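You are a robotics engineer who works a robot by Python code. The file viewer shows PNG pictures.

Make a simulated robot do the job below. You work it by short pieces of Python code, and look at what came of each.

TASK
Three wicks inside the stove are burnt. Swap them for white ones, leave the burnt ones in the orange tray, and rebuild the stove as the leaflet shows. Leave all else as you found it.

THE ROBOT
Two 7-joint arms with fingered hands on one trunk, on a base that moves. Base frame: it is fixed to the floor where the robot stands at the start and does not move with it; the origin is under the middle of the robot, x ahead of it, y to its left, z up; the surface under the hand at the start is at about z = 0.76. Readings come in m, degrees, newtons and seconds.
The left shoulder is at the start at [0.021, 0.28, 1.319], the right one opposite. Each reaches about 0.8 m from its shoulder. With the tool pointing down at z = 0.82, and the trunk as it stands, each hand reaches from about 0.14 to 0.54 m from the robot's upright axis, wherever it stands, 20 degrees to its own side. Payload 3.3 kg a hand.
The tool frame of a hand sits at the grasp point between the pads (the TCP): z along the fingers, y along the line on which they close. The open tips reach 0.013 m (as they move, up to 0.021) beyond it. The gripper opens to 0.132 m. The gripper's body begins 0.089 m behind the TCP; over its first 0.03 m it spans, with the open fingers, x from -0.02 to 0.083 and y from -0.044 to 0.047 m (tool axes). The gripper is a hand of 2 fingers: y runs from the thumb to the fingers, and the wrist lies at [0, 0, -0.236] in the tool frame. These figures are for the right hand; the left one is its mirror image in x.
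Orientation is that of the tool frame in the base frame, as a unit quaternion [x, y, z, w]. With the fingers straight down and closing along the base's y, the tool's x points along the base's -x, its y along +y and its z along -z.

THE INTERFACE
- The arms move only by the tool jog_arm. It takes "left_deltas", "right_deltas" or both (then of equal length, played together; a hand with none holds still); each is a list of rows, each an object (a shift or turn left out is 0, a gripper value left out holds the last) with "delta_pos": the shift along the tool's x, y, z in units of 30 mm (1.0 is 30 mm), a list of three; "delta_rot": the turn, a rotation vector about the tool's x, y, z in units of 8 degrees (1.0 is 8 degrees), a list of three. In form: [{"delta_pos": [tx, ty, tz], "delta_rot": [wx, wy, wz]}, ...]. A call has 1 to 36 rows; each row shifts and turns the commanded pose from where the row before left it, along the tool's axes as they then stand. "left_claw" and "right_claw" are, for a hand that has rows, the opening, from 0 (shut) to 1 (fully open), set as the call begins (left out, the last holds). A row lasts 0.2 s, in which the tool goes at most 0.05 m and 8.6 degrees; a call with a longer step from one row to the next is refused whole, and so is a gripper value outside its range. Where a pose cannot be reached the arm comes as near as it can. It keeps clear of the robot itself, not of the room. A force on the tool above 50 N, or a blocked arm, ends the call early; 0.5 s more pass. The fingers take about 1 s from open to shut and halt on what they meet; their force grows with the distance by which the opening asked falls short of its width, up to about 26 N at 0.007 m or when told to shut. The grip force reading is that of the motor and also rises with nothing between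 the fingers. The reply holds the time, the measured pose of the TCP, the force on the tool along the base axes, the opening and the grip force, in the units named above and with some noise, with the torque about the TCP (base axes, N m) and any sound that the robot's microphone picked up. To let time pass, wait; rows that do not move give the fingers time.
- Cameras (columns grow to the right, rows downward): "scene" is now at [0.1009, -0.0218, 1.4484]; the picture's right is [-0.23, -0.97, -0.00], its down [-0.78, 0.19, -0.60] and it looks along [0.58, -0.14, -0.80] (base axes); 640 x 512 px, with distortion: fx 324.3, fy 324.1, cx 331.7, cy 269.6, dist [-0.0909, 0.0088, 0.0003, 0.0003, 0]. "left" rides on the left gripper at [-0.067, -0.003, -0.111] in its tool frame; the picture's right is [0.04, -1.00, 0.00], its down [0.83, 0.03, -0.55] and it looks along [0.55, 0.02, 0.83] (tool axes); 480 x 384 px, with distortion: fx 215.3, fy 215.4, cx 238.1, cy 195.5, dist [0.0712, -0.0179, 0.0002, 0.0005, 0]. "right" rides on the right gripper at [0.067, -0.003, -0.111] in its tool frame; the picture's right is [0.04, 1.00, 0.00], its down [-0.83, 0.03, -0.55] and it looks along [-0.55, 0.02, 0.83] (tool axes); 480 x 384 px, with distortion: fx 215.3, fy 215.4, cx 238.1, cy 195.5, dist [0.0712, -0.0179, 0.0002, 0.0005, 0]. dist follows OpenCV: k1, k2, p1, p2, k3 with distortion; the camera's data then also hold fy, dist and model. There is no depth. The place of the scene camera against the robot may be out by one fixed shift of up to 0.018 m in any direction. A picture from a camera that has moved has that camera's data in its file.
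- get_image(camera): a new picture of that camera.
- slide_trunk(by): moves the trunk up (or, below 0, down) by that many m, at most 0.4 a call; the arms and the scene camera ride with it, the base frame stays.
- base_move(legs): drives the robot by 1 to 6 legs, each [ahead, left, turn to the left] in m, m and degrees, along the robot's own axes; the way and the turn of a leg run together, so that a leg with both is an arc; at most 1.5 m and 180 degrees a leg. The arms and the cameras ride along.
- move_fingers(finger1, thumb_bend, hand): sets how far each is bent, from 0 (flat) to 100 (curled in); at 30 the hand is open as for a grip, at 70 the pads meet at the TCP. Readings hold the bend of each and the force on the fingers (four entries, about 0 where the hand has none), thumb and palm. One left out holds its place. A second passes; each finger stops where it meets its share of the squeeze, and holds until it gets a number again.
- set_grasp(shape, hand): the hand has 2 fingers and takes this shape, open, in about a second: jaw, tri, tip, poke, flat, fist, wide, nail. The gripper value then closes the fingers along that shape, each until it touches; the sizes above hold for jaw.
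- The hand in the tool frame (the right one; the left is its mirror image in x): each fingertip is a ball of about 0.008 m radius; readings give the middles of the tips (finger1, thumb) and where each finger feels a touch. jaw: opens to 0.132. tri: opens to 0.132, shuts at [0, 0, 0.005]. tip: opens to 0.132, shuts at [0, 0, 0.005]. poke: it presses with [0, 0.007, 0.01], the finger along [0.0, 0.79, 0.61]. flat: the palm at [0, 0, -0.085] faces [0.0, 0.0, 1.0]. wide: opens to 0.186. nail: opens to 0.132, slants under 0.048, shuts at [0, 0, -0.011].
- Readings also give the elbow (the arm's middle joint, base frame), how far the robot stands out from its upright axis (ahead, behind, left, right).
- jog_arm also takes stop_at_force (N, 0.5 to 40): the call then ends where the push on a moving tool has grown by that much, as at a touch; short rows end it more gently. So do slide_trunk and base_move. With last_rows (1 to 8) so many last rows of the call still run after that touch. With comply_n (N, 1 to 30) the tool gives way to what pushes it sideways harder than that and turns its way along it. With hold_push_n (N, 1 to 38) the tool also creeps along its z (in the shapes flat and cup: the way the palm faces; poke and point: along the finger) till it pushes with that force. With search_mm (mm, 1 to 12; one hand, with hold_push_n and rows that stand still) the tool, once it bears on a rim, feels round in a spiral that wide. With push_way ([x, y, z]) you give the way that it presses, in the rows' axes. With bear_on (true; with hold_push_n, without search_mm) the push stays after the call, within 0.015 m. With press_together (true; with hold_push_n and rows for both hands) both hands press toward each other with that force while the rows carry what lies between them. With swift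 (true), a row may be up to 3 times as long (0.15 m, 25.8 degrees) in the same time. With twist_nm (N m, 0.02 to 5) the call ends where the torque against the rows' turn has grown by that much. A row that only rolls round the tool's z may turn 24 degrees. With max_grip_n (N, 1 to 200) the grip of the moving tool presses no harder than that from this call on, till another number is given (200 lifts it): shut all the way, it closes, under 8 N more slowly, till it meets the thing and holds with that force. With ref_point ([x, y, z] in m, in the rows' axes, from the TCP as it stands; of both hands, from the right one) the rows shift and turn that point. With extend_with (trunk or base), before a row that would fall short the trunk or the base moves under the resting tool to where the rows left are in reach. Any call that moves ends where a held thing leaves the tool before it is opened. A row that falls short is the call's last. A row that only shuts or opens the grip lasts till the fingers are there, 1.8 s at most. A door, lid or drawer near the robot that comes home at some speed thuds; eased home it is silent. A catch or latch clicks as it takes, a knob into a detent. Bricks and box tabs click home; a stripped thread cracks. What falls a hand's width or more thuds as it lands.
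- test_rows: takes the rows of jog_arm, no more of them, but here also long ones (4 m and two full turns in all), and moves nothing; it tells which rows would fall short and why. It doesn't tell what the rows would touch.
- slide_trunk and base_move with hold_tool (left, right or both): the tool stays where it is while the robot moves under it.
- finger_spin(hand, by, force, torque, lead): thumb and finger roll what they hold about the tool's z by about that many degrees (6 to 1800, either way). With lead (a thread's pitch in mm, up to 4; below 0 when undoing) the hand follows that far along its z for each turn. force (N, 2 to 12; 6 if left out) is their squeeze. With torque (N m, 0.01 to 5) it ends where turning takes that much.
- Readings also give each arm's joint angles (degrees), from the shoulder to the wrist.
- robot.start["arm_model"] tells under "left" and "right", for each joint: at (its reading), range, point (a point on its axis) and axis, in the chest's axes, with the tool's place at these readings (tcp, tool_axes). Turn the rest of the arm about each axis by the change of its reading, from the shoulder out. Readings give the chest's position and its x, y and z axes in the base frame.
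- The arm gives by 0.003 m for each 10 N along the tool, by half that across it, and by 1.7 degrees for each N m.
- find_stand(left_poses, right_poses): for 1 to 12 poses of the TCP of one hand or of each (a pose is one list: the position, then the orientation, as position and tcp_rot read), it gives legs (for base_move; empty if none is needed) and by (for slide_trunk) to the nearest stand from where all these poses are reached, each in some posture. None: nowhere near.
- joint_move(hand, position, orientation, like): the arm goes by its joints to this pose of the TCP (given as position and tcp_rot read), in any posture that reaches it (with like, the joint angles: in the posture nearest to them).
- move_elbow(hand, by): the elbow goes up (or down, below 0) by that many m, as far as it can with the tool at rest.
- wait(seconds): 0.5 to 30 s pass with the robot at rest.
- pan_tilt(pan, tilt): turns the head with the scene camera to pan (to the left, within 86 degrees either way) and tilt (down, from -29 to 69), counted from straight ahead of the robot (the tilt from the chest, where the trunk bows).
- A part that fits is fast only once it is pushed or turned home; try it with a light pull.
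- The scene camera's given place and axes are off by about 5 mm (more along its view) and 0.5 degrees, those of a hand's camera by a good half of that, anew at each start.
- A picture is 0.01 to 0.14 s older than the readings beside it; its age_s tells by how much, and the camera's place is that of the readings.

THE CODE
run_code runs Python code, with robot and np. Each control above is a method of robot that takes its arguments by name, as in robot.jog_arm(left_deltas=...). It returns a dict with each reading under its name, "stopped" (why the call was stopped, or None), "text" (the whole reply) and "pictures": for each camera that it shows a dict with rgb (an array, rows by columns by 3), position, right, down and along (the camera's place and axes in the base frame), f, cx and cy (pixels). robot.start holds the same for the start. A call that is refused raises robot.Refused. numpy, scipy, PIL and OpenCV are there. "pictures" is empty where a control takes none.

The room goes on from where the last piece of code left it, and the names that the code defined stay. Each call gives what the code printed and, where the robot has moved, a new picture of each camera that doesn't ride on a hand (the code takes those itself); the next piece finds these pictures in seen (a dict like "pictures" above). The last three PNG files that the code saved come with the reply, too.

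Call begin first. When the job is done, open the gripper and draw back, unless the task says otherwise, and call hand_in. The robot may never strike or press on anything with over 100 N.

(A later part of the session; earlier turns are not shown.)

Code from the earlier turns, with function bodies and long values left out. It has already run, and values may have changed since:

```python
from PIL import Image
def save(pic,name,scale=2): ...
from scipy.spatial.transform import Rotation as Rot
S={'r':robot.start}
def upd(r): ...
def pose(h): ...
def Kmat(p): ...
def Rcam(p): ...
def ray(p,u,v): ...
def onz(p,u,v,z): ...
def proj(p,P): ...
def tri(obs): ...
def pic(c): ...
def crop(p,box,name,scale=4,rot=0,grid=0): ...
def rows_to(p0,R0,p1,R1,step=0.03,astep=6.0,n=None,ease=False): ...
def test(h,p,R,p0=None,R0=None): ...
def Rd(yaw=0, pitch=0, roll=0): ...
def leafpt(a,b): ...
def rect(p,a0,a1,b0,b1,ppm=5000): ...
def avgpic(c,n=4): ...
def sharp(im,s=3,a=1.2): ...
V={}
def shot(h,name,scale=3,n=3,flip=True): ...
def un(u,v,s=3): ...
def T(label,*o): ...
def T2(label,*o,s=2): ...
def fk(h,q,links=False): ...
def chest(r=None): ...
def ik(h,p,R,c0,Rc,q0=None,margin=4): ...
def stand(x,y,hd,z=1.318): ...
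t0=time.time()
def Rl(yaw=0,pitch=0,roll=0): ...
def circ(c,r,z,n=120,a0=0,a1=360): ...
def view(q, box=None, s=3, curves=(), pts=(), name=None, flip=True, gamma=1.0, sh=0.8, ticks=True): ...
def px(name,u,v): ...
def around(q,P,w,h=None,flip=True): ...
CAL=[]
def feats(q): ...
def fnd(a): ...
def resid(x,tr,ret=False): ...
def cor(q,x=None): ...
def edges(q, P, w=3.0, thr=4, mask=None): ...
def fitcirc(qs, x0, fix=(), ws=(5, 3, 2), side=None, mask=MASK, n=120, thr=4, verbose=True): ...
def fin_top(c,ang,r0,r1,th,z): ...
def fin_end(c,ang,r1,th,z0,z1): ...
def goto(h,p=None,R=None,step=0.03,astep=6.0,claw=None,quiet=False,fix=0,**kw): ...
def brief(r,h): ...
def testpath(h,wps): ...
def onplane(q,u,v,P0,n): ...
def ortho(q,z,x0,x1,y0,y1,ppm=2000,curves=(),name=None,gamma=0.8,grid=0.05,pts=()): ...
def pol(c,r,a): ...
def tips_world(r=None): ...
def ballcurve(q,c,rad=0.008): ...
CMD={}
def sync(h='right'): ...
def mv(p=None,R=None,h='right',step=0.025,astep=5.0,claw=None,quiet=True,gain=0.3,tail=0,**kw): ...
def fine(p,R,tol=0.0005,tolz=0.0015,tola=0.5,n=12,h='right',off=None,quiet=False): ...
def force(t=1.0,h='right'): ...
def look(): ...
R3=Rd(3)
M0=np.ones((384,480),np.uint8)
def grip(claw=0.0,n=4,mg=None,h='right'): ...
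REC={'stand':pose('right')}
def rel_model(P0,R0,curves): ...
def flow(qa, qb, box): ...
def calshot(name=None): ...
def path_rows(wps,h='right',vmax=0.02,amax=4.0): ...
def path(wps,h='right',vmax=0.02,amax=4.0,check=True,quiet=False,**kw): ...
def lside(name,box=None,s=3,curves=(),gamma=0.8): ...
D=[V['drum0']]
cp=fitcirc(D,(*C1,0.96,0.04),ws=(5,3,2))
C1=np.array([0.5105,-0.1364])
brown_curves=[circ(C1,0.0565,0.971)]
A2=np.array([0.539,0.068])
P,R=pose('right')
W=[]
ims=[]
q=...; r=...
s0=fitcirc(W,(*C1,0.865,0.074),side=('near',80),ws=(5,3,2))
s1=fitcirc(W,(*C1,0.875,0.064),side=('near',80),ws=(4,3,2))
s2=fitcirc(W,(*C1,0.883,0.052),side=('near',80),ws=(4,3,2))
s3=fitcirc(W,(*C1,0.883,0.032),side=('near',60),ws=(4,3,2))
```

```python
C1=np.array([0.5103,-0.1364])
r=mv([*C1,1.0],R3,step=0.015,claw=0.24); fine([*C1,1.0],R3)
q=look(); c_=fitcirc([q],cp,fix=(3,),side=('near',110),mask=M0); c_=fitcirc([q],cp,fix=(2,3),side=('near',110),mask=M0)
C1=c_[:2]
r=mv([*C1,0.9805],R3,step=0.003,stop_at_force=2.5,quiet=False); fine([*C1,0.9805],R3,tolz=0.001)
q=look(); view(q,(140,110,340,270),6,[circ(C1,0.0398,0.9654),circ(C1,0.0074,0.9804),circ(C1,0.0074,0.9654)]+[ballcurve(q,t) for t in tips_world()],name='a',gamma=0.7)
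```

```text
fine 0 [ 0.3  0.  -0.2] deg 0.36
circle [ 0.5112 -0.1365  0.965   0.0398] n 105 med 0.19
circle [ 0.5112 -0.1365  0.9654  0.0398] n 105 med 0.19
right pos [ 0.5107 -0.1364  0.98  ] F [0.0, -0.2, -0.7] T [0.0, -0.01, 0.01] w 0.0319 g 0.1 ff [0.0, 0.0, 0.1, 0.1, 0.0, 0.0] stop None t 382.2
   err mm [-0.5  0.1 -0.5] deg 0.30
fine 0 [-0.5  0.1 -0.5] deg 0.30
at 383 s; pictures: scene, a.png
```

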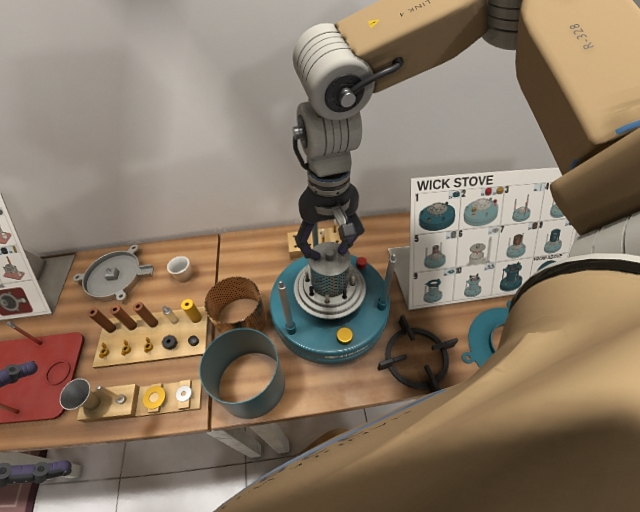

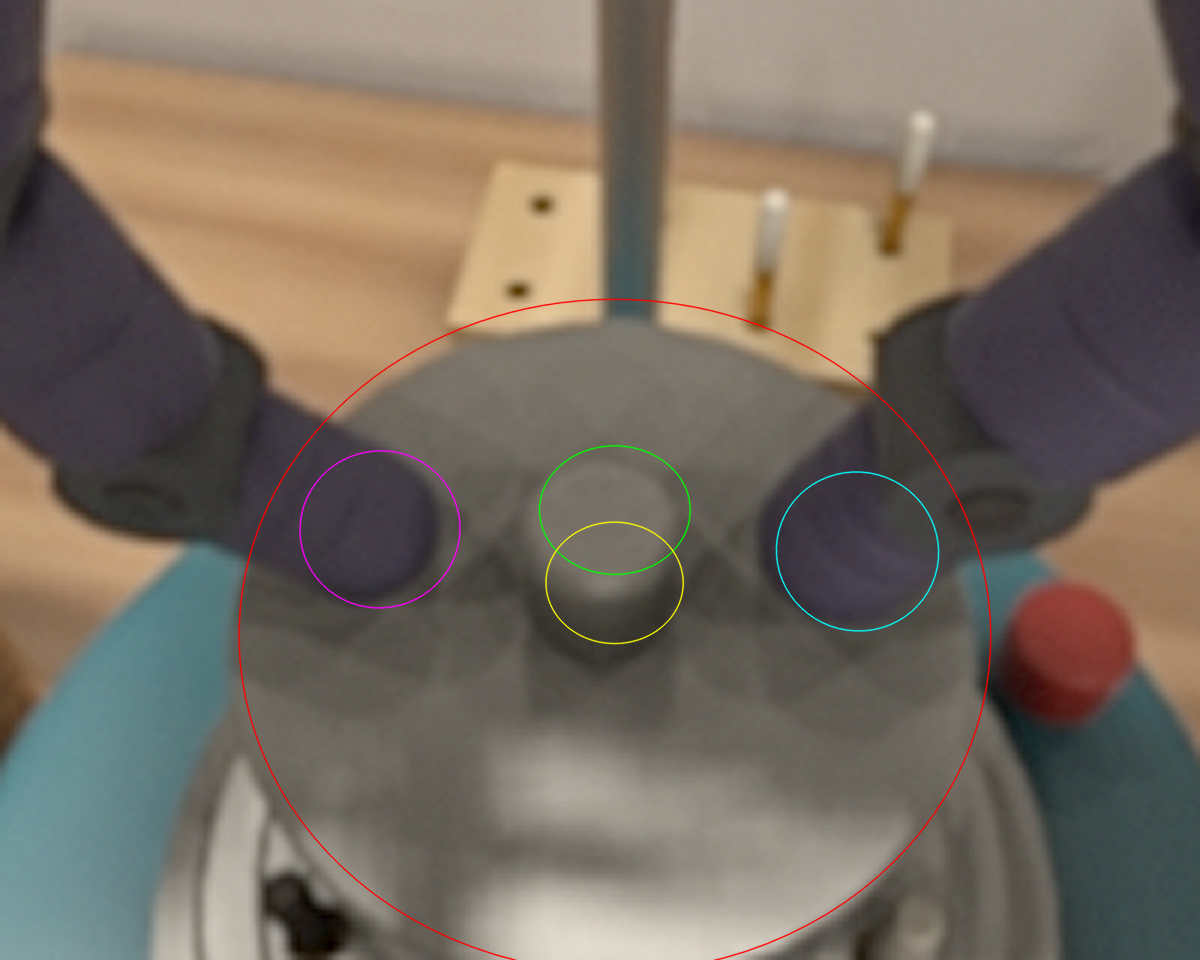

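```python
def captool(q):
    x=fitcirc([q],(*C1,0.9654,0.0398),fix=(3,),side=('near',180),mask=M0,verbose=False,ws=(6,3,2))
    P,R=q['tcp']; return R.inv().apply(x[:3]-P)*1000
r=mv([*C1,0.99],R3,step=0.004)
for d in [(0,0,0),(1,0,0),(1,0,0),(-1,0,0),(-1,0,0),(0,1,0),(0,-1,0),(0,0,1),(0,0,-1),(0.5,0,0),(0.5,0,0),(-1,0,0),(3,0,0),(-3,0,0)]:
    r=upd(robot.jog_arm(right_deltas=[{'delta_pos':[x/30 for x in d]}]))
    q=look(); print(d,'read',np.round((q['tcp'][0]-[*C1,0.99])*1000,1),'rot',np.round(np.degrees((R3.inv()*q['tcp'][1]).as_rotvec()),2),'cap in tool',np.round(captool(q),2))
```

```text
(0, 0, 0) read [-0.2  0.1 -0.5] rot [-0.12  0.11  0.25] cap in tool [-0.25 -0.08 25.38]
(1, 0, 0) read [-0.4  0.2 -0.7] rot [-0.12  0.11  0.25] cap in tool [-0.43 -0.1  25.21]
(1, 0, 0) read [-1.9 -0.7 -0.8] rot [-0.12  0.11  0.25] cap in tool [-1.28  1.09 26.33]
(-1, 0, 0) read [ 0.5  1.6 -1.1] rot [-0.12  0.11  0.25] cap in tool [ 1.72 -1.47 26.21]
(-1, 0, 0) read [ 0.  -0.8  0. ] rot [-0.12  0.11  0.25] cap in tool [ 0.07  0.76 26.97]
(0, 1, 0) read [ 0.   1.4 -0.8] rot [-0.12  0.11  0.25] cap in tool [ 0.99 -2.25 25.53]
(0, -1, 0) read [-0.1 -0.1 -0.3] rot [-0.12  0.11  0.25] cap in tool [ 0.87  0.24 26.48]
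(0, 0, 1) read [-0.4  0.1 -0.7] rot [-0.12  0.11  0.25] cap in tool [-0.57 -0.31 26.92]
(0, 0, -1) read [-0.6  0.  -0.6] rot [-0.12  0.11  0.25] cap in tool [ 0.58  0.45 26.64]
(0.5, 0, 0) read [-0.6 -1.1 -0.2] rot [-0.12  0.11  0.25] cap in tool [-0.16  0.18 26.23]
(0.5, 0, 0) read [-0.3 -0.3 -0.1] rot [-0.12  0.11  0.25] cap in tool [-0.    0.47 26.87]
(-1, 0, 0) read [ 0.2 -0.7  0.3] rot [-0.12  0.11  0.25] cap in tool [ 0.53  0.67 26.77]
(3, 0, 0) read [-3.2 -0.9 -1.7] rot [-0.12  0.11  0.25] cap in tool [-2.88  1.41 24.64]
(-3, 0, 0) read [0.8 0.7 0.1] rot [ 0.    0.   -0.09] cap in tool [ 0.74 -0.14 27.12]
at 397 s; pictures: scene
```

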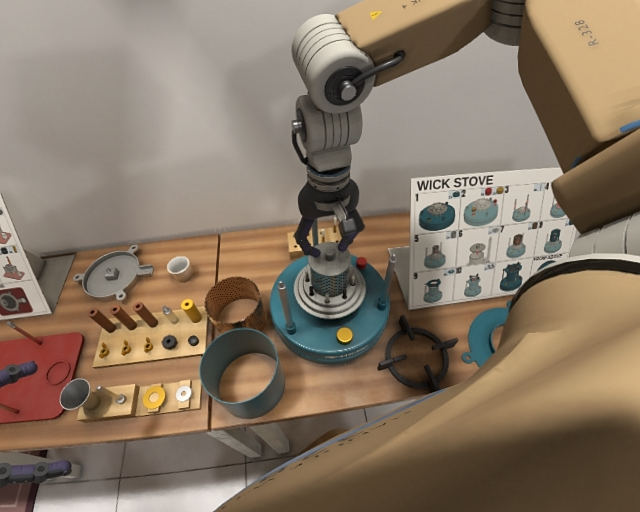

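```python
cum=np.zeros(3)
for d in [(0,0,0),(1,0,0),(1,0,0),(-1,0,0),(-1,0,0),(0,1,0),(0,-1,0),(0,0,1),(0,0,-1),(0.5,0,0),(0.5,0,0),(-1,0,0),(3,0,0),(-3,0,0)]:
    r=upd(robot.jog_arm(right_deltas=[{'delta_pos':[x/30 for x in d]}])); cum+=d
    q=look(); x=fitcirc([q],(*C1,0.9654,0.0398),fix=(3,),side=('near',180),mask=M0,verbose=False,ws=(6,3,2))
    cc=R3.inv().apply(x[:3]-q['position'])*1000
    if d==(0,0,0): cc0=cc; cam0=q['position']; t0=q['tcp'][0]
    print('cmd',cum,'real',np.round(cc0-cc,2),'camread',np.round(R3.inv().apply(q['position']-cam0)*1000,1),'tcpread',np.round(R3.inv().apply(q['tcp'][0]-t0)*1000,1),'cap world',np.round(x[:3]*1000,1))
```

```text
cmd [0. 0. 0.] real [0. 0. 0.] camread [0. 0. 0.] tcpread [0. 0. 0.] cap world [ 511.2 -135.9  962.9]
cmd [1. 0. 0.] real [-0.01  0.02  0.05] camread [-0. -0.  0.] tcpread [-0.   0.1  0. ] cap world [ 511.2 -136.   963. ]
cmd [2. 0. 0.] real [ 1.33 -0.29 -0.  ] camread [ 1.7 -0.5 -1.3] tcpread [ 1.4 -1.2  0. ] cap world [ 510.8 -136.2  964.2]
cmd [1. 0. 0.] real [ 0.35  0.83 -0.78] camread [ 0.9  0.2 -1.9] tcpread [ 2.  -0.1 -0.3] cap world [ 510.7 -136.6  964.1]
cmd [0. 0. 0.] real [-0.33  0.45 -0.3 ] camread [ 1.1  0.6 -1. ] tcpread [0.1 0.5 0.7] cap world [ 509.8 -135.9  963.6]
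cmd [0. 1. 0.] real [-0.04  0.58 -0.31] camread [ 1.4  0.7 -0.8] tcpread [0.4 0.7 0.9] cap world [ 509.8 -135.9  963.4]
cmd [0. 0. 0.] real [0.49 0.09 0.08] camread [ 1.6 -1.2 -0.5] tcpread [ 2.9 -1.2  0.3] cap world [ 510.2 -137.3  963.5]
cmd [0. 0. 1.] real [ 0.45 -0.19  0.41] camread [1.8 0.8 0.6] tcpread [ 1.6 -1.1  0.7] cap world [ 509.9 -135.   962.7]
cmd [0. 0. 0.] real [ 0.51  0.48 -0.19] camread [ 0.3 -0.5 -0.3] tcpread [ 1.6 -1.8  1.9] cap world [ 511.5 -136.9  963. ]
cmd [0.5 0.  0. ] real [ 0.52  0.43 -0.25] camread [ 0.3 -0.6 -0.3] tcpread [ 1.6 -1.8  1.9] cap world [ 511.5 -137.   963. ]
cmd [1. 0. 0.] real [ 0.54  0.45 -0.31] camread [ 0.3 -0.6 -0.3] tcpread [ 1.6 -1.8  1.9] cap world [ 511.5 -137.   962.9]
cmd [0. 0. 0.] real [0.02 0.22 0.05] camread [ 1.  -0.4  0.3] tcpread [ 1.9 -0.9  0.1] cap world [ 510.3 -136.6  962.7]
cmd [3. 0. 0.] real [ 2.94  0.09 -0.12] camread [ 3.6  0.1 -0.1] tcpread [ 4.2 -0.2  0.7] cap world [ 510.6 -136.   962.9]
cmd [0. 0. 0.] real [ 0.09  0.38 -0.43] camread [ 0.4 -1.  -1. ] tcpread [1.  0.5 1. ] cap world [ 511.  -137.3  963.5]
at 411 s; pictures: scene
```

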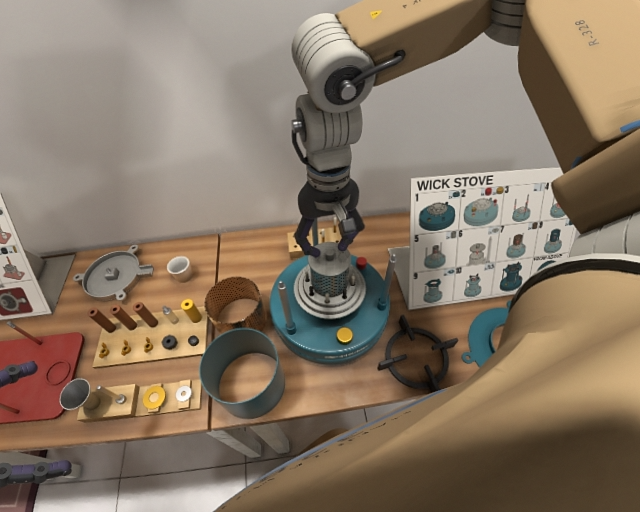

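```python
allq=[q for q in CAL]+[q['raw'] for q in V.values() if 'raw' in q and 'tcp' in q]+[q['raw'] for q in D+W]
tt=np.array([q['tcp'][1].inv().apply(q['position']-q['tcp'][0]) for q in allq]); RR=Rot.concatenate([q['tcp'][1].inv()*Rot.from_matrix(Rcam(q)) for q in allq])
print(len(tt),tt.mean(0),tt.std(0),np.degrees((RR.mean().inv()*RR).as_rotvec()).std(0)); print(RR.mean().as_matrix().T)
CT=tt.mean(0); CR=RR.mean()
def look(n=3,raw=False):
    q=calshot(); CAL.pop()
    if not raw:
        P,R=CMD['right']; q['meas']=dict(position=q['position'],R=Rcam(q),tcp=q['tcp'])
        q['position']=P+R.apply(CT); q['right'],q['down'],q['along']=(R*CR).as_matrix().T; q['tcp']=(P.copy(),R)
    return cor(q)
def onstop(h,p0,p1,R1):
    pe,Re=pose(h); d=p1-p0; L=np.linalg.norm(d)
    if L>1e-6 and np.degrees((Re.inv()*R1).magnitude())<1.5:
        s_=(pe-p0)@d/L; c=p0+d/L*s_
        if np.linalg.norm(c-pe)<0.005: CMD[h]=(c,R1); return
    sync(h)
def mv(p=None,R=None,h='right',step=0.025,astep=5.0,claw=None,quiet=True,gain=0.0,tail=0,**kw):
    p0,R0=CMD[h]; pm,Rm=pose(h)
    if np.linalg.norm(pm-p0)>0.008 or np.degrees((Rm.inv()*R0).magnitude())>2.5: print('resync',pm-p0); sync(h); p0,R0=CMD[h]
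    p=p0.copy() if p is None else np.array(p,float); R=R0 if R is None else R
    rows=rows_to(p0,R0,p,R,step,astep)+[{}]*tail
    for i in range(0,len(rows),36):
        a={h+'_deltas':rows[i:i+36]}
        if claw is not None: a[h+'_claw']=claw
        r=upd(robot.jog_arm(**a,**kw))
        if r['stopped']: break
    short='out of reach' in r['text']
    pe,Re=pose(h); e=np.linalg.norm(pe-p); ea=np.degrees((Re.inv()*R).magnitude())
    if short: sync(h)
    elif r['stopped']: onstop(h,p0,p,R)
    else: CMD[h]=(p+gain*(pe-p), R*Rot.from_rotvec(gain*(R.inv()*Re).as_rotvec()))
    r['bad']=bool(short or r['stopped'] or e>0.006)
    if not quiet or r['bad']:
        brief(r,h); print('   err mm',np.round((pe-p)*1000,1),'deg',np.round(np.degrees((Re*R.inv()).as_rotvec()),2))
    return r
def rel(d,**kw): return mv(CMD['right'][0]+np.array(d,float),None,**kw)
def rezero(n=6,h='right',amp=0.003):
    # average several noisy readings to re-anchor the tracked command
    P,R=CMD[h]; es=[];rs=[]
    for k in range(n):
        t=P+[0,0,amp*((k+1)%2)]; mv(t,R,h); pe,Re=pose(h); es.append(pe-t); rs.append((R.inv()*Re).as_rotvec())
    mv(P,R,h); e=np.mean(es,0); a=np.mean(rs,0); CMD[h]=(P+e,R*Rot.from_rotvec(a)); print('rezero',np.round(e*1000,2),np.round(np.degrees(a),2)); mv(P,R,h)
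import inspect
def path(wps,h='right',vmax=0.02,amax=4.0,check=True,quiet=False,gain=0.1,**kw):
    rows=path_rows(wps,h,vmax,amax)
    if len(rows)>36:
        if len(wps)>1:
            k=len(wps)//2; r=path(wps[:k],h,vmax,amax,check,quiet,gain,**kw)
            if r['bad']: return r
            return path(wps[k:],h,vmax,amax,check,quiet,gain,**kw)
        p0,R0=CMD[h]; p1,R1=wps[0]
        return path([((p0+np.array(p1))/2,R0*Rot.from_rotvec((R0.inv()*R1).as_rotvec()/2)),wps[0]],h,vmax,amax,check,quiet,gain,**kw)
    if check:
        t=robot.test_rows(**{h+'_deltas':rows})['text']
        if 'every row is in reach' not in t: print('NOT MOVED:',t); return {'bad':True}
    r=upd(robot.jog_arm(**{h+'_deltas':rows},**kw))
    p,R=np.array(wps[-1][0],float),wps[-1][1]; pe,Re=pose(h); short='out of reach' in r['text']
    if r['stopped'] or short: sync(h)
    else: CMD[h]=(p+gain*(pe-p), R*Rot.from_rotvec(gain*(R.inv()*Re).as_rotvec()))
    r['bad']=bool(short or r['stopped'] or np.linalg.norm(pe-p)>0.006)
    if not quiet or r['bad']: brief(r,h); print('   err mm',np.round((pe-p)*1000,1),'deg',np.round(np.degrees((Re*R.inv()).as_rotvec()),2))
    return r
rezero(8)
q=look(); x=fitcirc([q],(*C1,0.9654,0.04),fix=(3,),side=('near',180),mask=M0,ws=(6,3,2))
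```

```text
44 [ 0.0672 -0.0027 -0.1109] [0.0009 0.0007 0.0005] [0.0874 0.0811 0.0683]
[[ 0.0407  0.9992  0.0003]
 [-0.8324  0.034  -0.5531]
 [-0.5526  0.0223  0.8331]]
rezero [-0.57  0.14 -0.73] [ 0.04 -0.08 -0.13]
circle [ 0.5107 -0.1362  0.9625  0.04  ] n 93 med 0.33
at 416 s; pictures: scene
```

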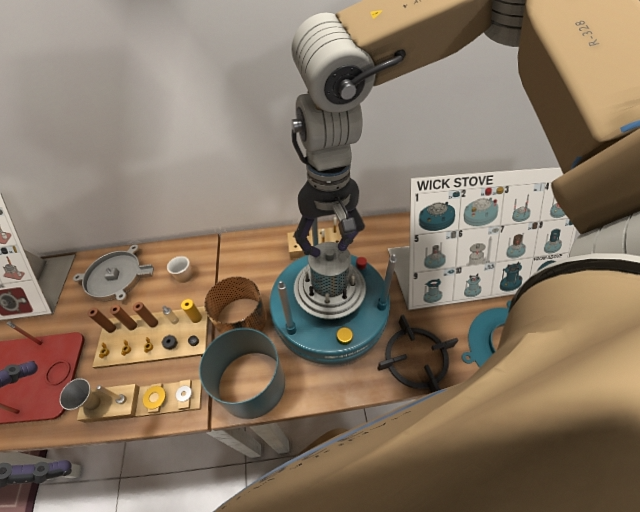

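```python
C1=np.array([0.5105,-0.1363])
r=mv([*C1,0.982],R3,step=0.003)
r=mv([*C1,0.972],R3,step=0.0007,stop_at_force=2,quiet=False); print(CMD['right'][0])
r=rel([0,0,0.0015])
r=grip(0.0,5,mg=9)
REC['cap']=CMD['right']; q=look(); V['cap_grip']=q
r=rel([0,0,0.03],step=0.003,quiet=False); print(force())
q=look(); view(q,(120,100,360,300),5,name='a',gamma=0.7)
lside('b',(170,130,310,290),7)
```

```text
right pos [ 0.5107 -0.1369  0.9773] F [-0.4, 0.3, 1.7] T [0.0, 0.02, 0.02] w 0.0321 g 0.1 ff [0.8, 0.0, 0.0, 0.0, 0.9, 0.1] stop stopped in row 9 (right hand): the force on the tool changed by as much as was asked; the commanded pose now lies on the row's line, as far along as the tool got t 419.8
   >> stopped in row 9 (right hand): the force on the tool changed by as much as was asked; the commanded pose now lies on the row's line, as far along as the tool got
   err mm [ 0.2 -0.6  5.3] deg [0.   0.   0.09]
[ 0.5105 -0.1363  0.9773]
right pos [ 0.511  -0.1365  0.9777] F [0.0, 0.5, 0.8] T [-0.02, 0.01, 0.0] w 0.0125 g 8.7 ff [7.9, 0.0, 0.0, 0.0, 7.8, 0.0] stop None t 422.2
   tips [[0.0, 0.0126, 0.0045], [0.0005, -0.0136, 0.0042]]
right pos [ 0.5115 -0.1369  1.0092] F [1.1, -0.9, -1.0] T [0.0, -0.01, 0.0] w 0.0124 g 9.6 ff [7.8, 0.0, 0.0, 0.1, 7.9, 0.0] stop None t 425.3
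   err mm [ 1.  -0.6  0.4] deg [-0.11 -0.   -0.14]
(array([-0.9,  0.1, -0.2]), array([-0.01,  0.02,  0.02]))
at 427 s; pictures: scene, a.png, b.png
```

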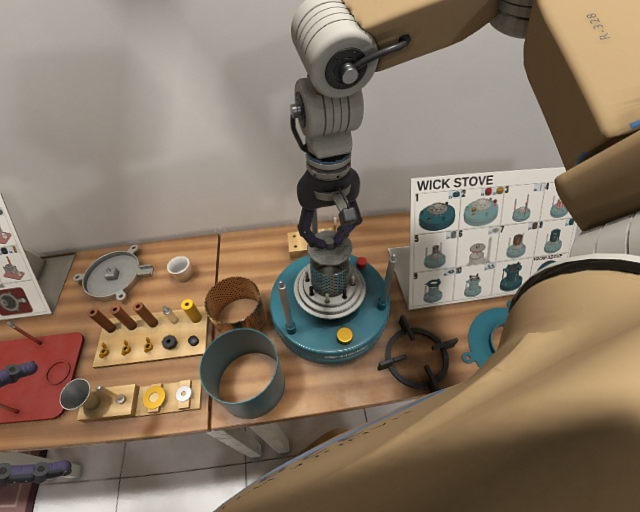

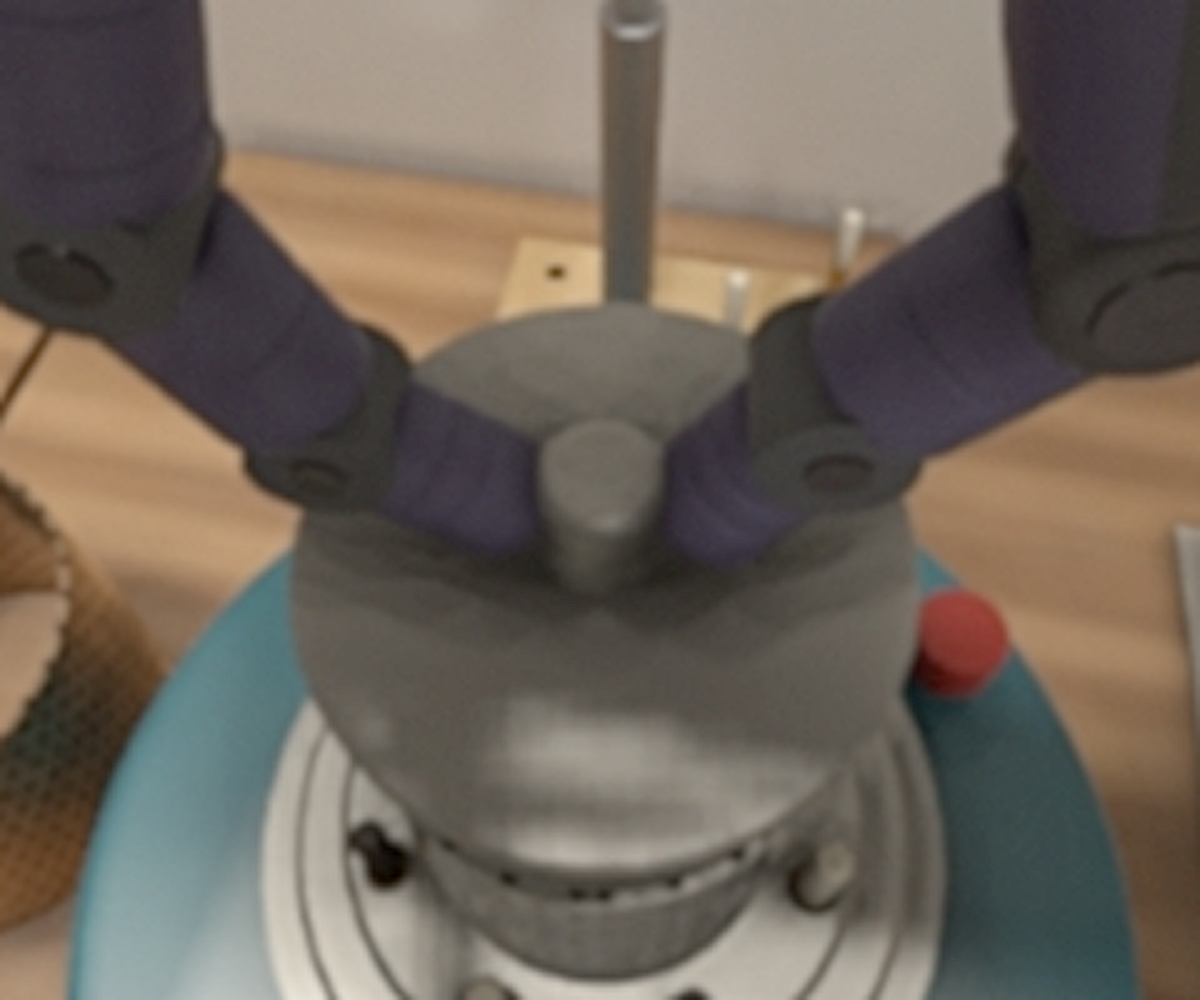

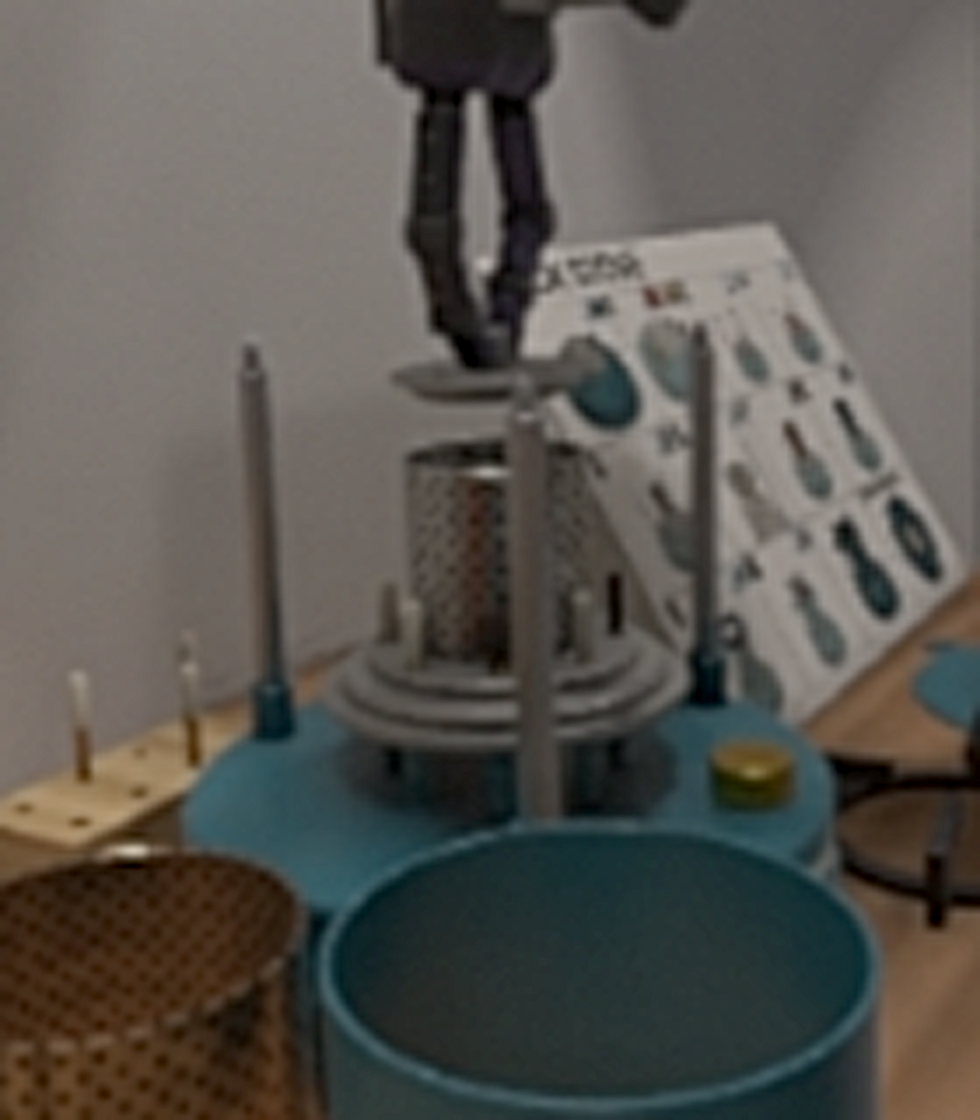

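```python
K1=np.array([0.333,-0.095])
r=rel([0,0,0.04],step=0.01)
r=path([([0.40,-0.125,1.05],R3),([*K1,0.98],R3),([*K1,0.805],R3)],vmax=0.02)
if not r['bad']:
    q=look(); view(q,None,3,name='a',gamma=0.7)
```

```text
right pos [ 0.3343 -0.0948  0.8035] F [0.2, -0.7, -1.0] T [0.01, 0.03, -0.02] w 0.0124 g 9.1 ff [7.8, 0.0, 0.1, 0.0, 7.7, 0.0] stop None t 433.1
   err mm [ 1.3  0.2 -1.5] deg [0.   0.   0.09]
at 434 s; pictures: scene, a.png
```

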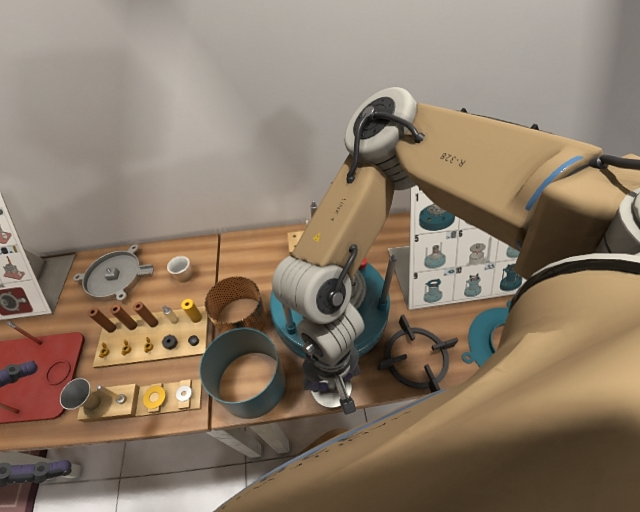

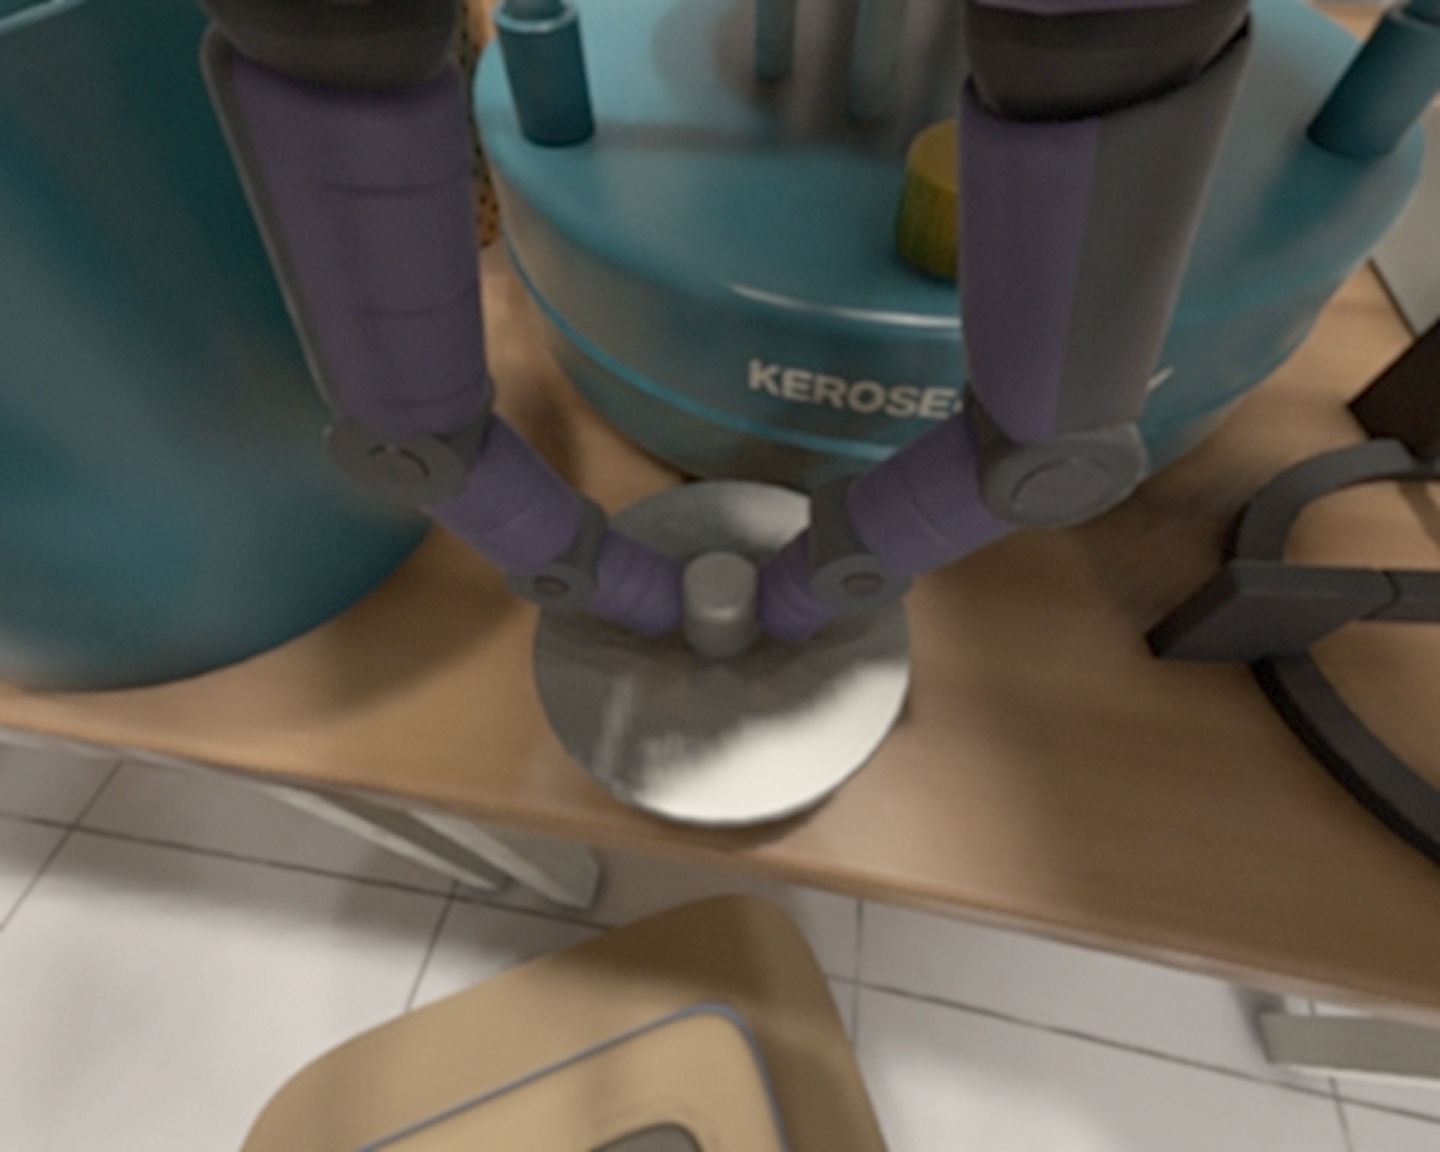

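```python
print(S['r']['right_elbow'])
K1=np.array([0.337,-0.088])
r=mv([*K1,0.795],R3,step=0.005)
r=mv([*K1,0.772],R3,step=0.001,stop_at_force=2,quiet=False); REC['capK']=CMD['right']
if r['stopped']:
    r=grip(0.24,4)
    r=rel([0,0,0.03],step=0.006,quiet=False)
    q=look(); V['capK']=q; ck=fitcirc([q],(*K1,REC['capK'][0][2]-0.0145,0.04),fix=(3,),side=('near',110),mask=M0)
    view(q,(120,100,360,300),4,[circ(ck,0.04,ck[2])],name='a',gamma=0.7)
    r=path([([*K1,0.98],R3),([0.40,-0.125,1.05],R3),([*C1,1.05],R3)],vmax=0.03)
    r=mv([*C1,1.0],R3,claw=0.65,step=0.012)
    q=look(); V['inner0']=q; i0=fitcirc([q],(*C1,0.962,0.035),fix=(2,),side=('near',180),mask=M0,ws=(5,3,2))
    view(q,(120,120,360,340),5,[circ(i0,i0[3],i0[2])],name='b',gamma=0.7)
```

```text
[0.467, -0.2095, 1.2159]
right pos [ 0.3374 -0.0883  0.7821] F [0.8, -0.1, 1.2] T [0.03, 0.02, -0.01] w 0.0125 g 9.1 ff [8.1, 0.0, 0.0, 0.0, 8.4, 0.0] stop stopped in row 13 (right hand): the force on the tool changed by as much as was asked; the commanded pose now lies on the row's line, as far along as the tool got t 437.7
   >> stopped in row 13 (right hand): the force on the tool changed by as much as was asked; the commanded pose now lies on the row's line, as far along as the tool got
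   err mm [ 0.4 -0.3 10.1] deg [0.11 0.   0.09]
right pos [ 0.3375 -0.0881  0.7821] F [0.1, -0.1, -0.6] T [0.0, 0.03, -0.02] w 0.0322 g 0.0 ff [0.1, 0.1, 0.0, 0.0, 0.4, 0.1] stop None t 439.3
   tips [[0.0002, 0.0227, 0.0047], [0.0008, -0.0241, 0.0049]]
right pos [ 0.3368 -0.0887  0.8129] F [-0.2, 0.2, 0.7] T [0.0, 0.0, -0.01] w 0.0322 g 0.1 ff [0.1, 0.0, 0.1, 0.1, 0.0, 0.0] stop None t 440.9
   err mm [-0.2 -0.7  0.8] deg [0.   0.   0.09]
circle [ 0.3364 -0.0874  0.7679  0.04  ] n 119 med 0.22
right pos [ 0.5112 -0.1363  1.0516] F [-0.4, -0.4, -0.4] T [0.02, 0.03, -0.01] w 0.0322 g 0.1 ff [0.0, 0.1, 0.0, 0.1, 0.0, 0.0] stop None t 444.9
   err mm [0.7 0.  1.6] deg [-0.01  0.23  0.21]
circle [ 0.5074 -0.1359  0.962   0.0354] n 111 med 0.53
at 447 s; pictures: scene, a.png, b.png
```

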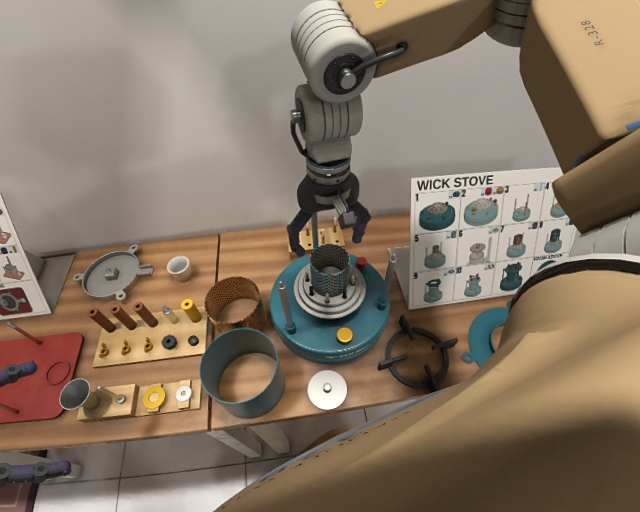

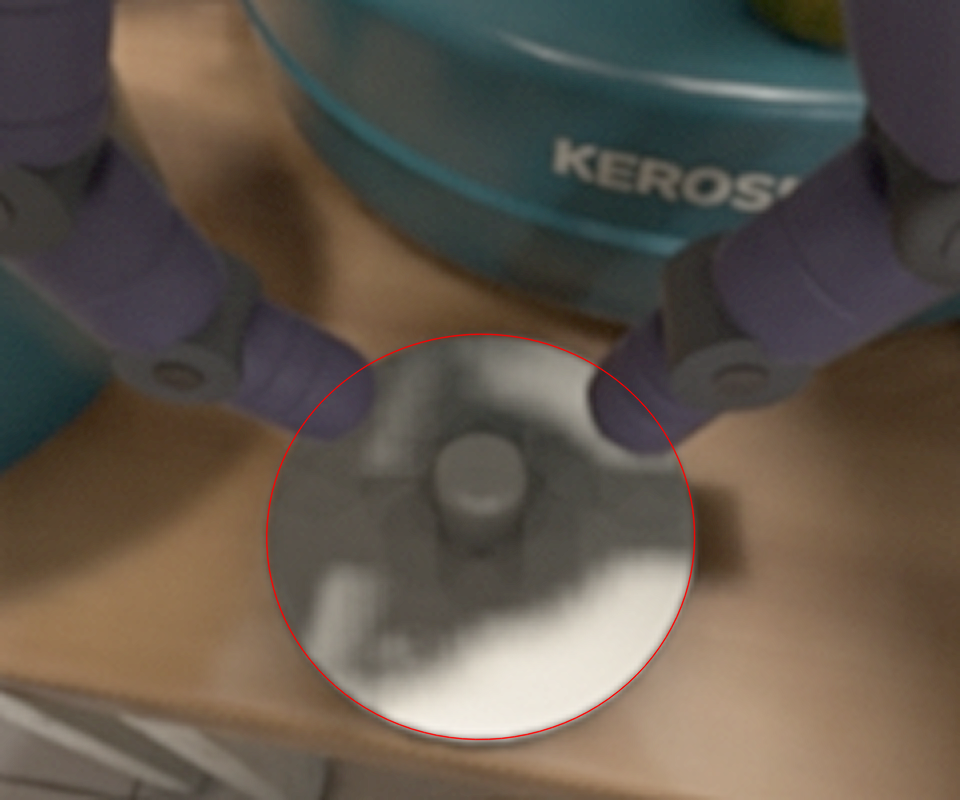

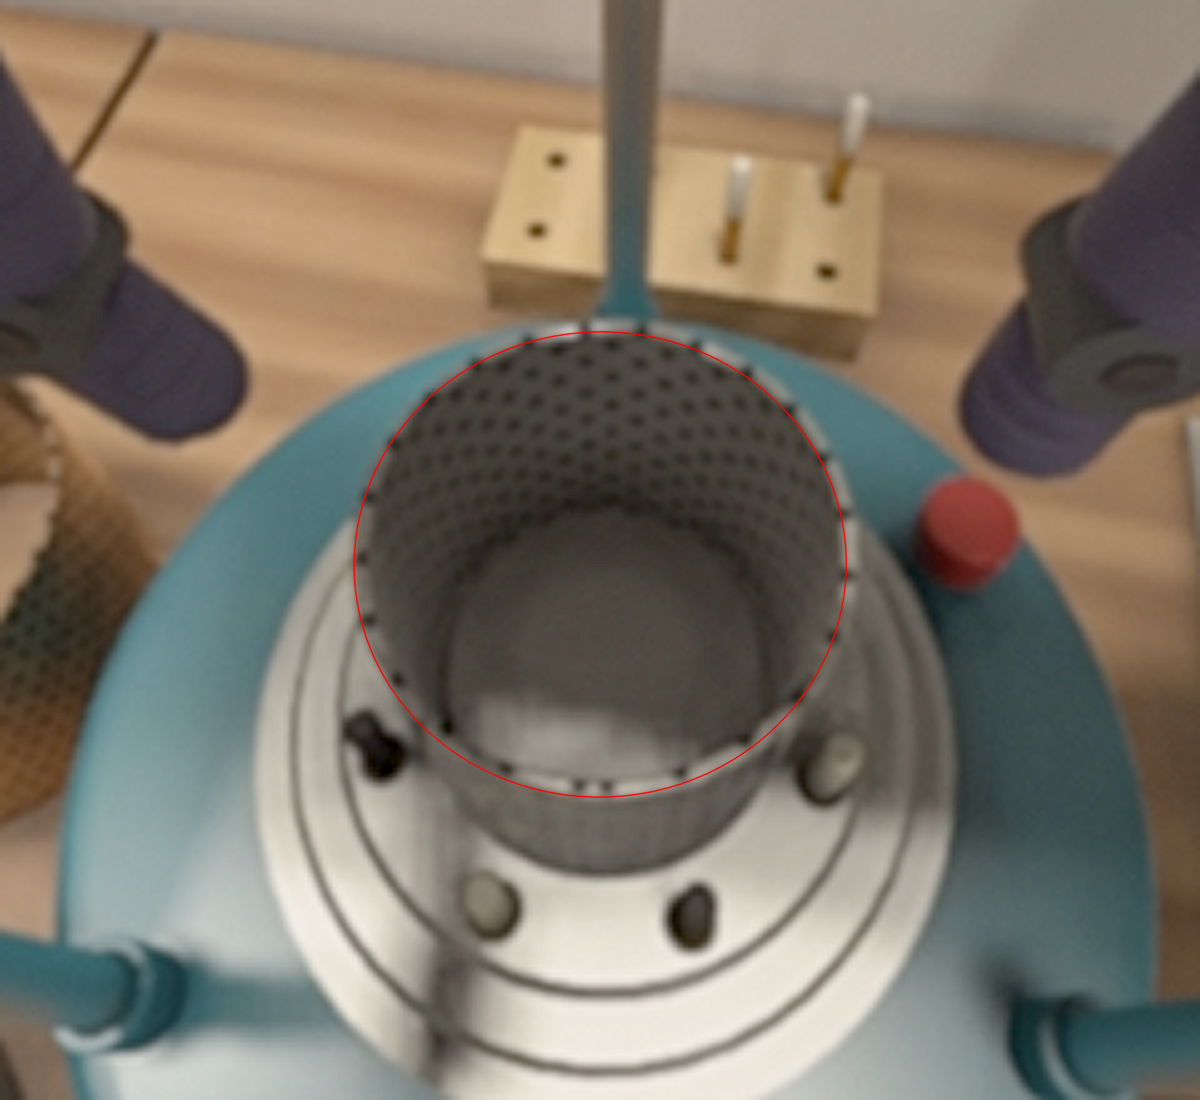

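```python
r=mv([*C1,1.02],R3)
r=upd(robot.slide_trunk(by=0.13,hold_tool='both')); print(r['chest position'],r['right_position'],r['left_position'],r['stopped']); sync(); sync('left')
r=mv([*C1,1.0],R3,claw=0.68); rezero(6)
q=look()
def stovefit(qs,c=None,verbose=True):
    c=C1 if c is None else c
    a=fitcirc(qs,(*c,0.8685,0.0748),fix=(2,3),side=('near',125),mask=None,ws=(4,2.5,1.5),verbose=verbose,thr=8)
    return a[:2]
stovefit([q]); fitcirc([q],(*C1,0.8685,0.0748),fix=(2,),side=('near',125),mask=None,thr=8)
i0=fitcirc([q],(*C1,0.962,0.036),fix=(2,3),side=('near',180),mask=M0,ws=(1.5,1.2))
view(q,(120,120,360,384),4,[circ(C1,0.036,0.962),circ(C1,0.0748,0.8685)],name='b',gamma=0.7)
```

```text
[0.0613, -0.0242, 1.4117] [0.511, -0.1351, 1.0186] [0.3007, 0.27, 1.0393] None
rezero [ 0.02 -1.37  2.63] [ 0.   -0.04 -0.09]
circle [ 0.5109 -0.1369  0.8685  0.0748] n 119 med 0.18
circle [ 0.5112 -0.1369  0.8685  0.0751] n 119 med 0.1
circle [ 0.5109 -0.1358  0.962   0.036 ] n 88 med 0.47
at 455 s; pictures: scene, b.png
```

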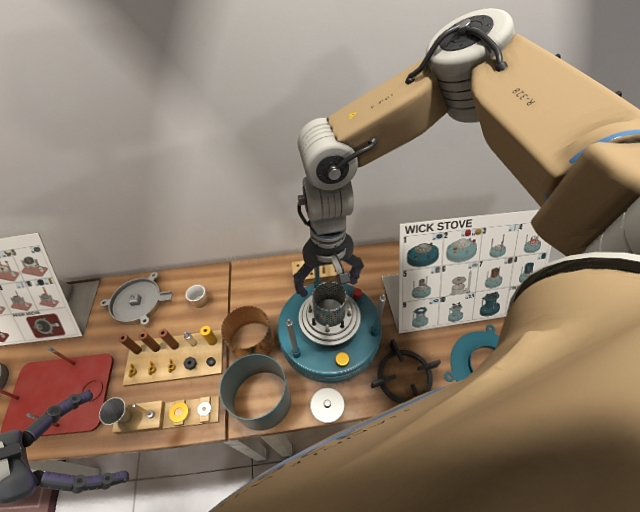

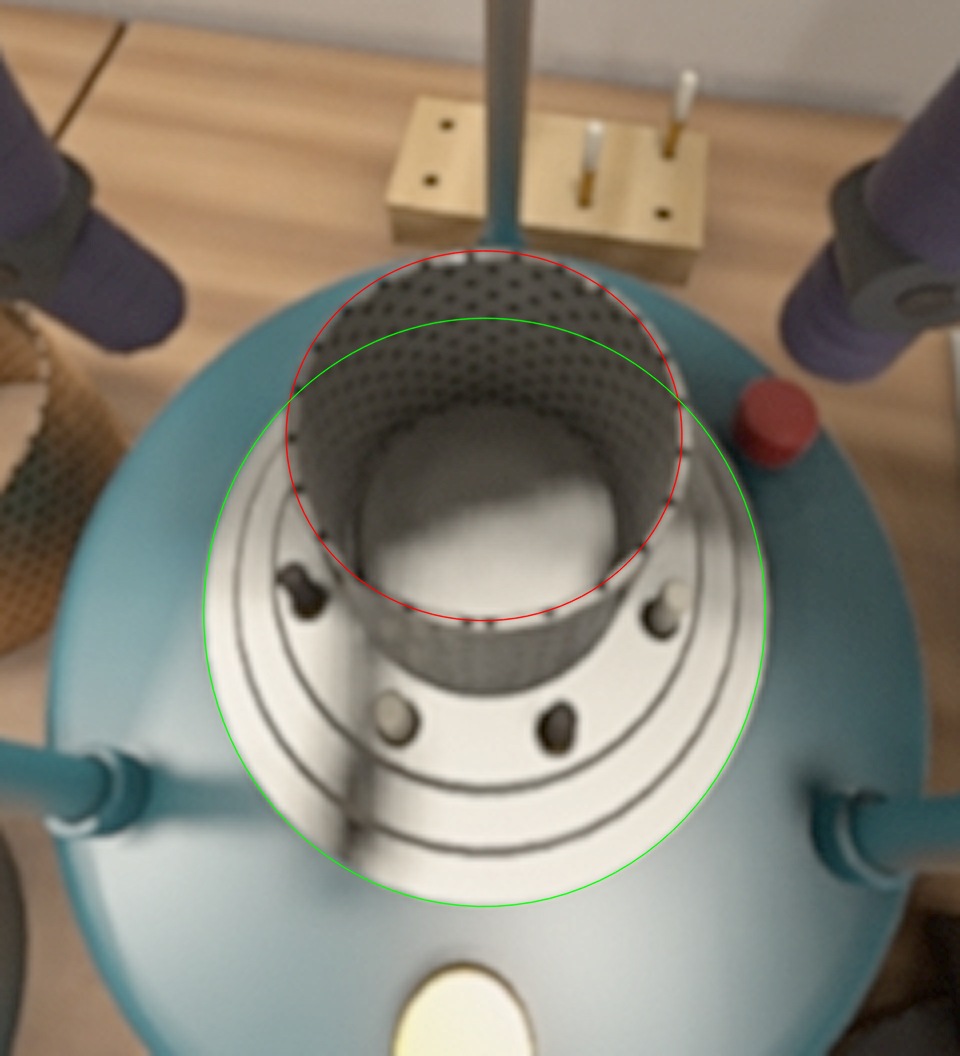

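```python
C1=np.array([0.5108,-0.1368])
r=mv([*C1,0.956],R3,step=0.005,stop_at_force=3,quiet=False)
r=grip(0.0,5,mg=10)
REC['inner']=CMD['right']; V['inner_grip']=look(); print(force())
r=rel([0,0,0.035],step=0.003,quiet=False,stop_at_force=4)
if not r['bad']: r=mv([*C1,1.10],R3,step=0.008,quiet=False)
q=look(); inner_curves=[circ(C1,0.0368,0.962),circ(C1,0.035,0.8825)]
def rel_model(P0,R0,curves):
    P,R=CMD['right']; return [P+(R*R0.inv()).apply(c-P0) for c in curves]
view(q,(120,100,360,384),4,rel_model(*REC['inner'],inner_curves),name='a',gamma=0.7)
lside('b',(170,90,310,290),6)
```

```text
right pos [ 0.5094 -0.1374  0.9548] F [0.0, 0.1, 0.0] T [0.01, -0.01, 0.0] w 0.0873 g 0.1 ff [0.1, 0.1, 0.0, 0.0, 0.0, 0.1] stop None t 457.5
   err mm [-1.4 -0.6 -1.2] deg [ 0.    0.   -0.02]
right pos [ 0.5094 -0.1372  0.9549] F [0.6, 0.6, -0.6] T [0.05, 0.04, 0.01] w 0.068 g 10.3 ff [10.0, 0.1, 0.0, 0.0, 9.1, 0.0] stop None t 459.7
   tips [[0.0005, 0.0416, 0.0048], [0.0002, -0.0451, 0.0054]]
(array([-0.4,  1.3,  0.3]), array([ 0.05, -0.01,  0.01]))
right pos [ 0.5104 -0.1365  0.9901] F [0.5, 0.3, -1.4] T [0.0, 0.05, 0.0] w 0.068 g 10.1 ff [9.3, 0.0, 0.1, 0.1, 9.3, 0.0] stop None t 464.0
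   err mm [-0.4  0.3 -0.9] deg [ 0.11  0.   -0.02]
right pos [ 0.5113 -0.1367  1.0997] F [0.9, 0.4, -0.4] T [0.05, 0.0, 0.01] w 0.068 g 9.8 ff [9.3, 0.0, 0.1, 0.0, 9.4, 0.0] stop None t 467.1
   err mm [ 0.5  0.1 -0.3] deg [ 0.12 -0.11 -0.02]
at 468 s; pictures: scene, a.png, b.png
```

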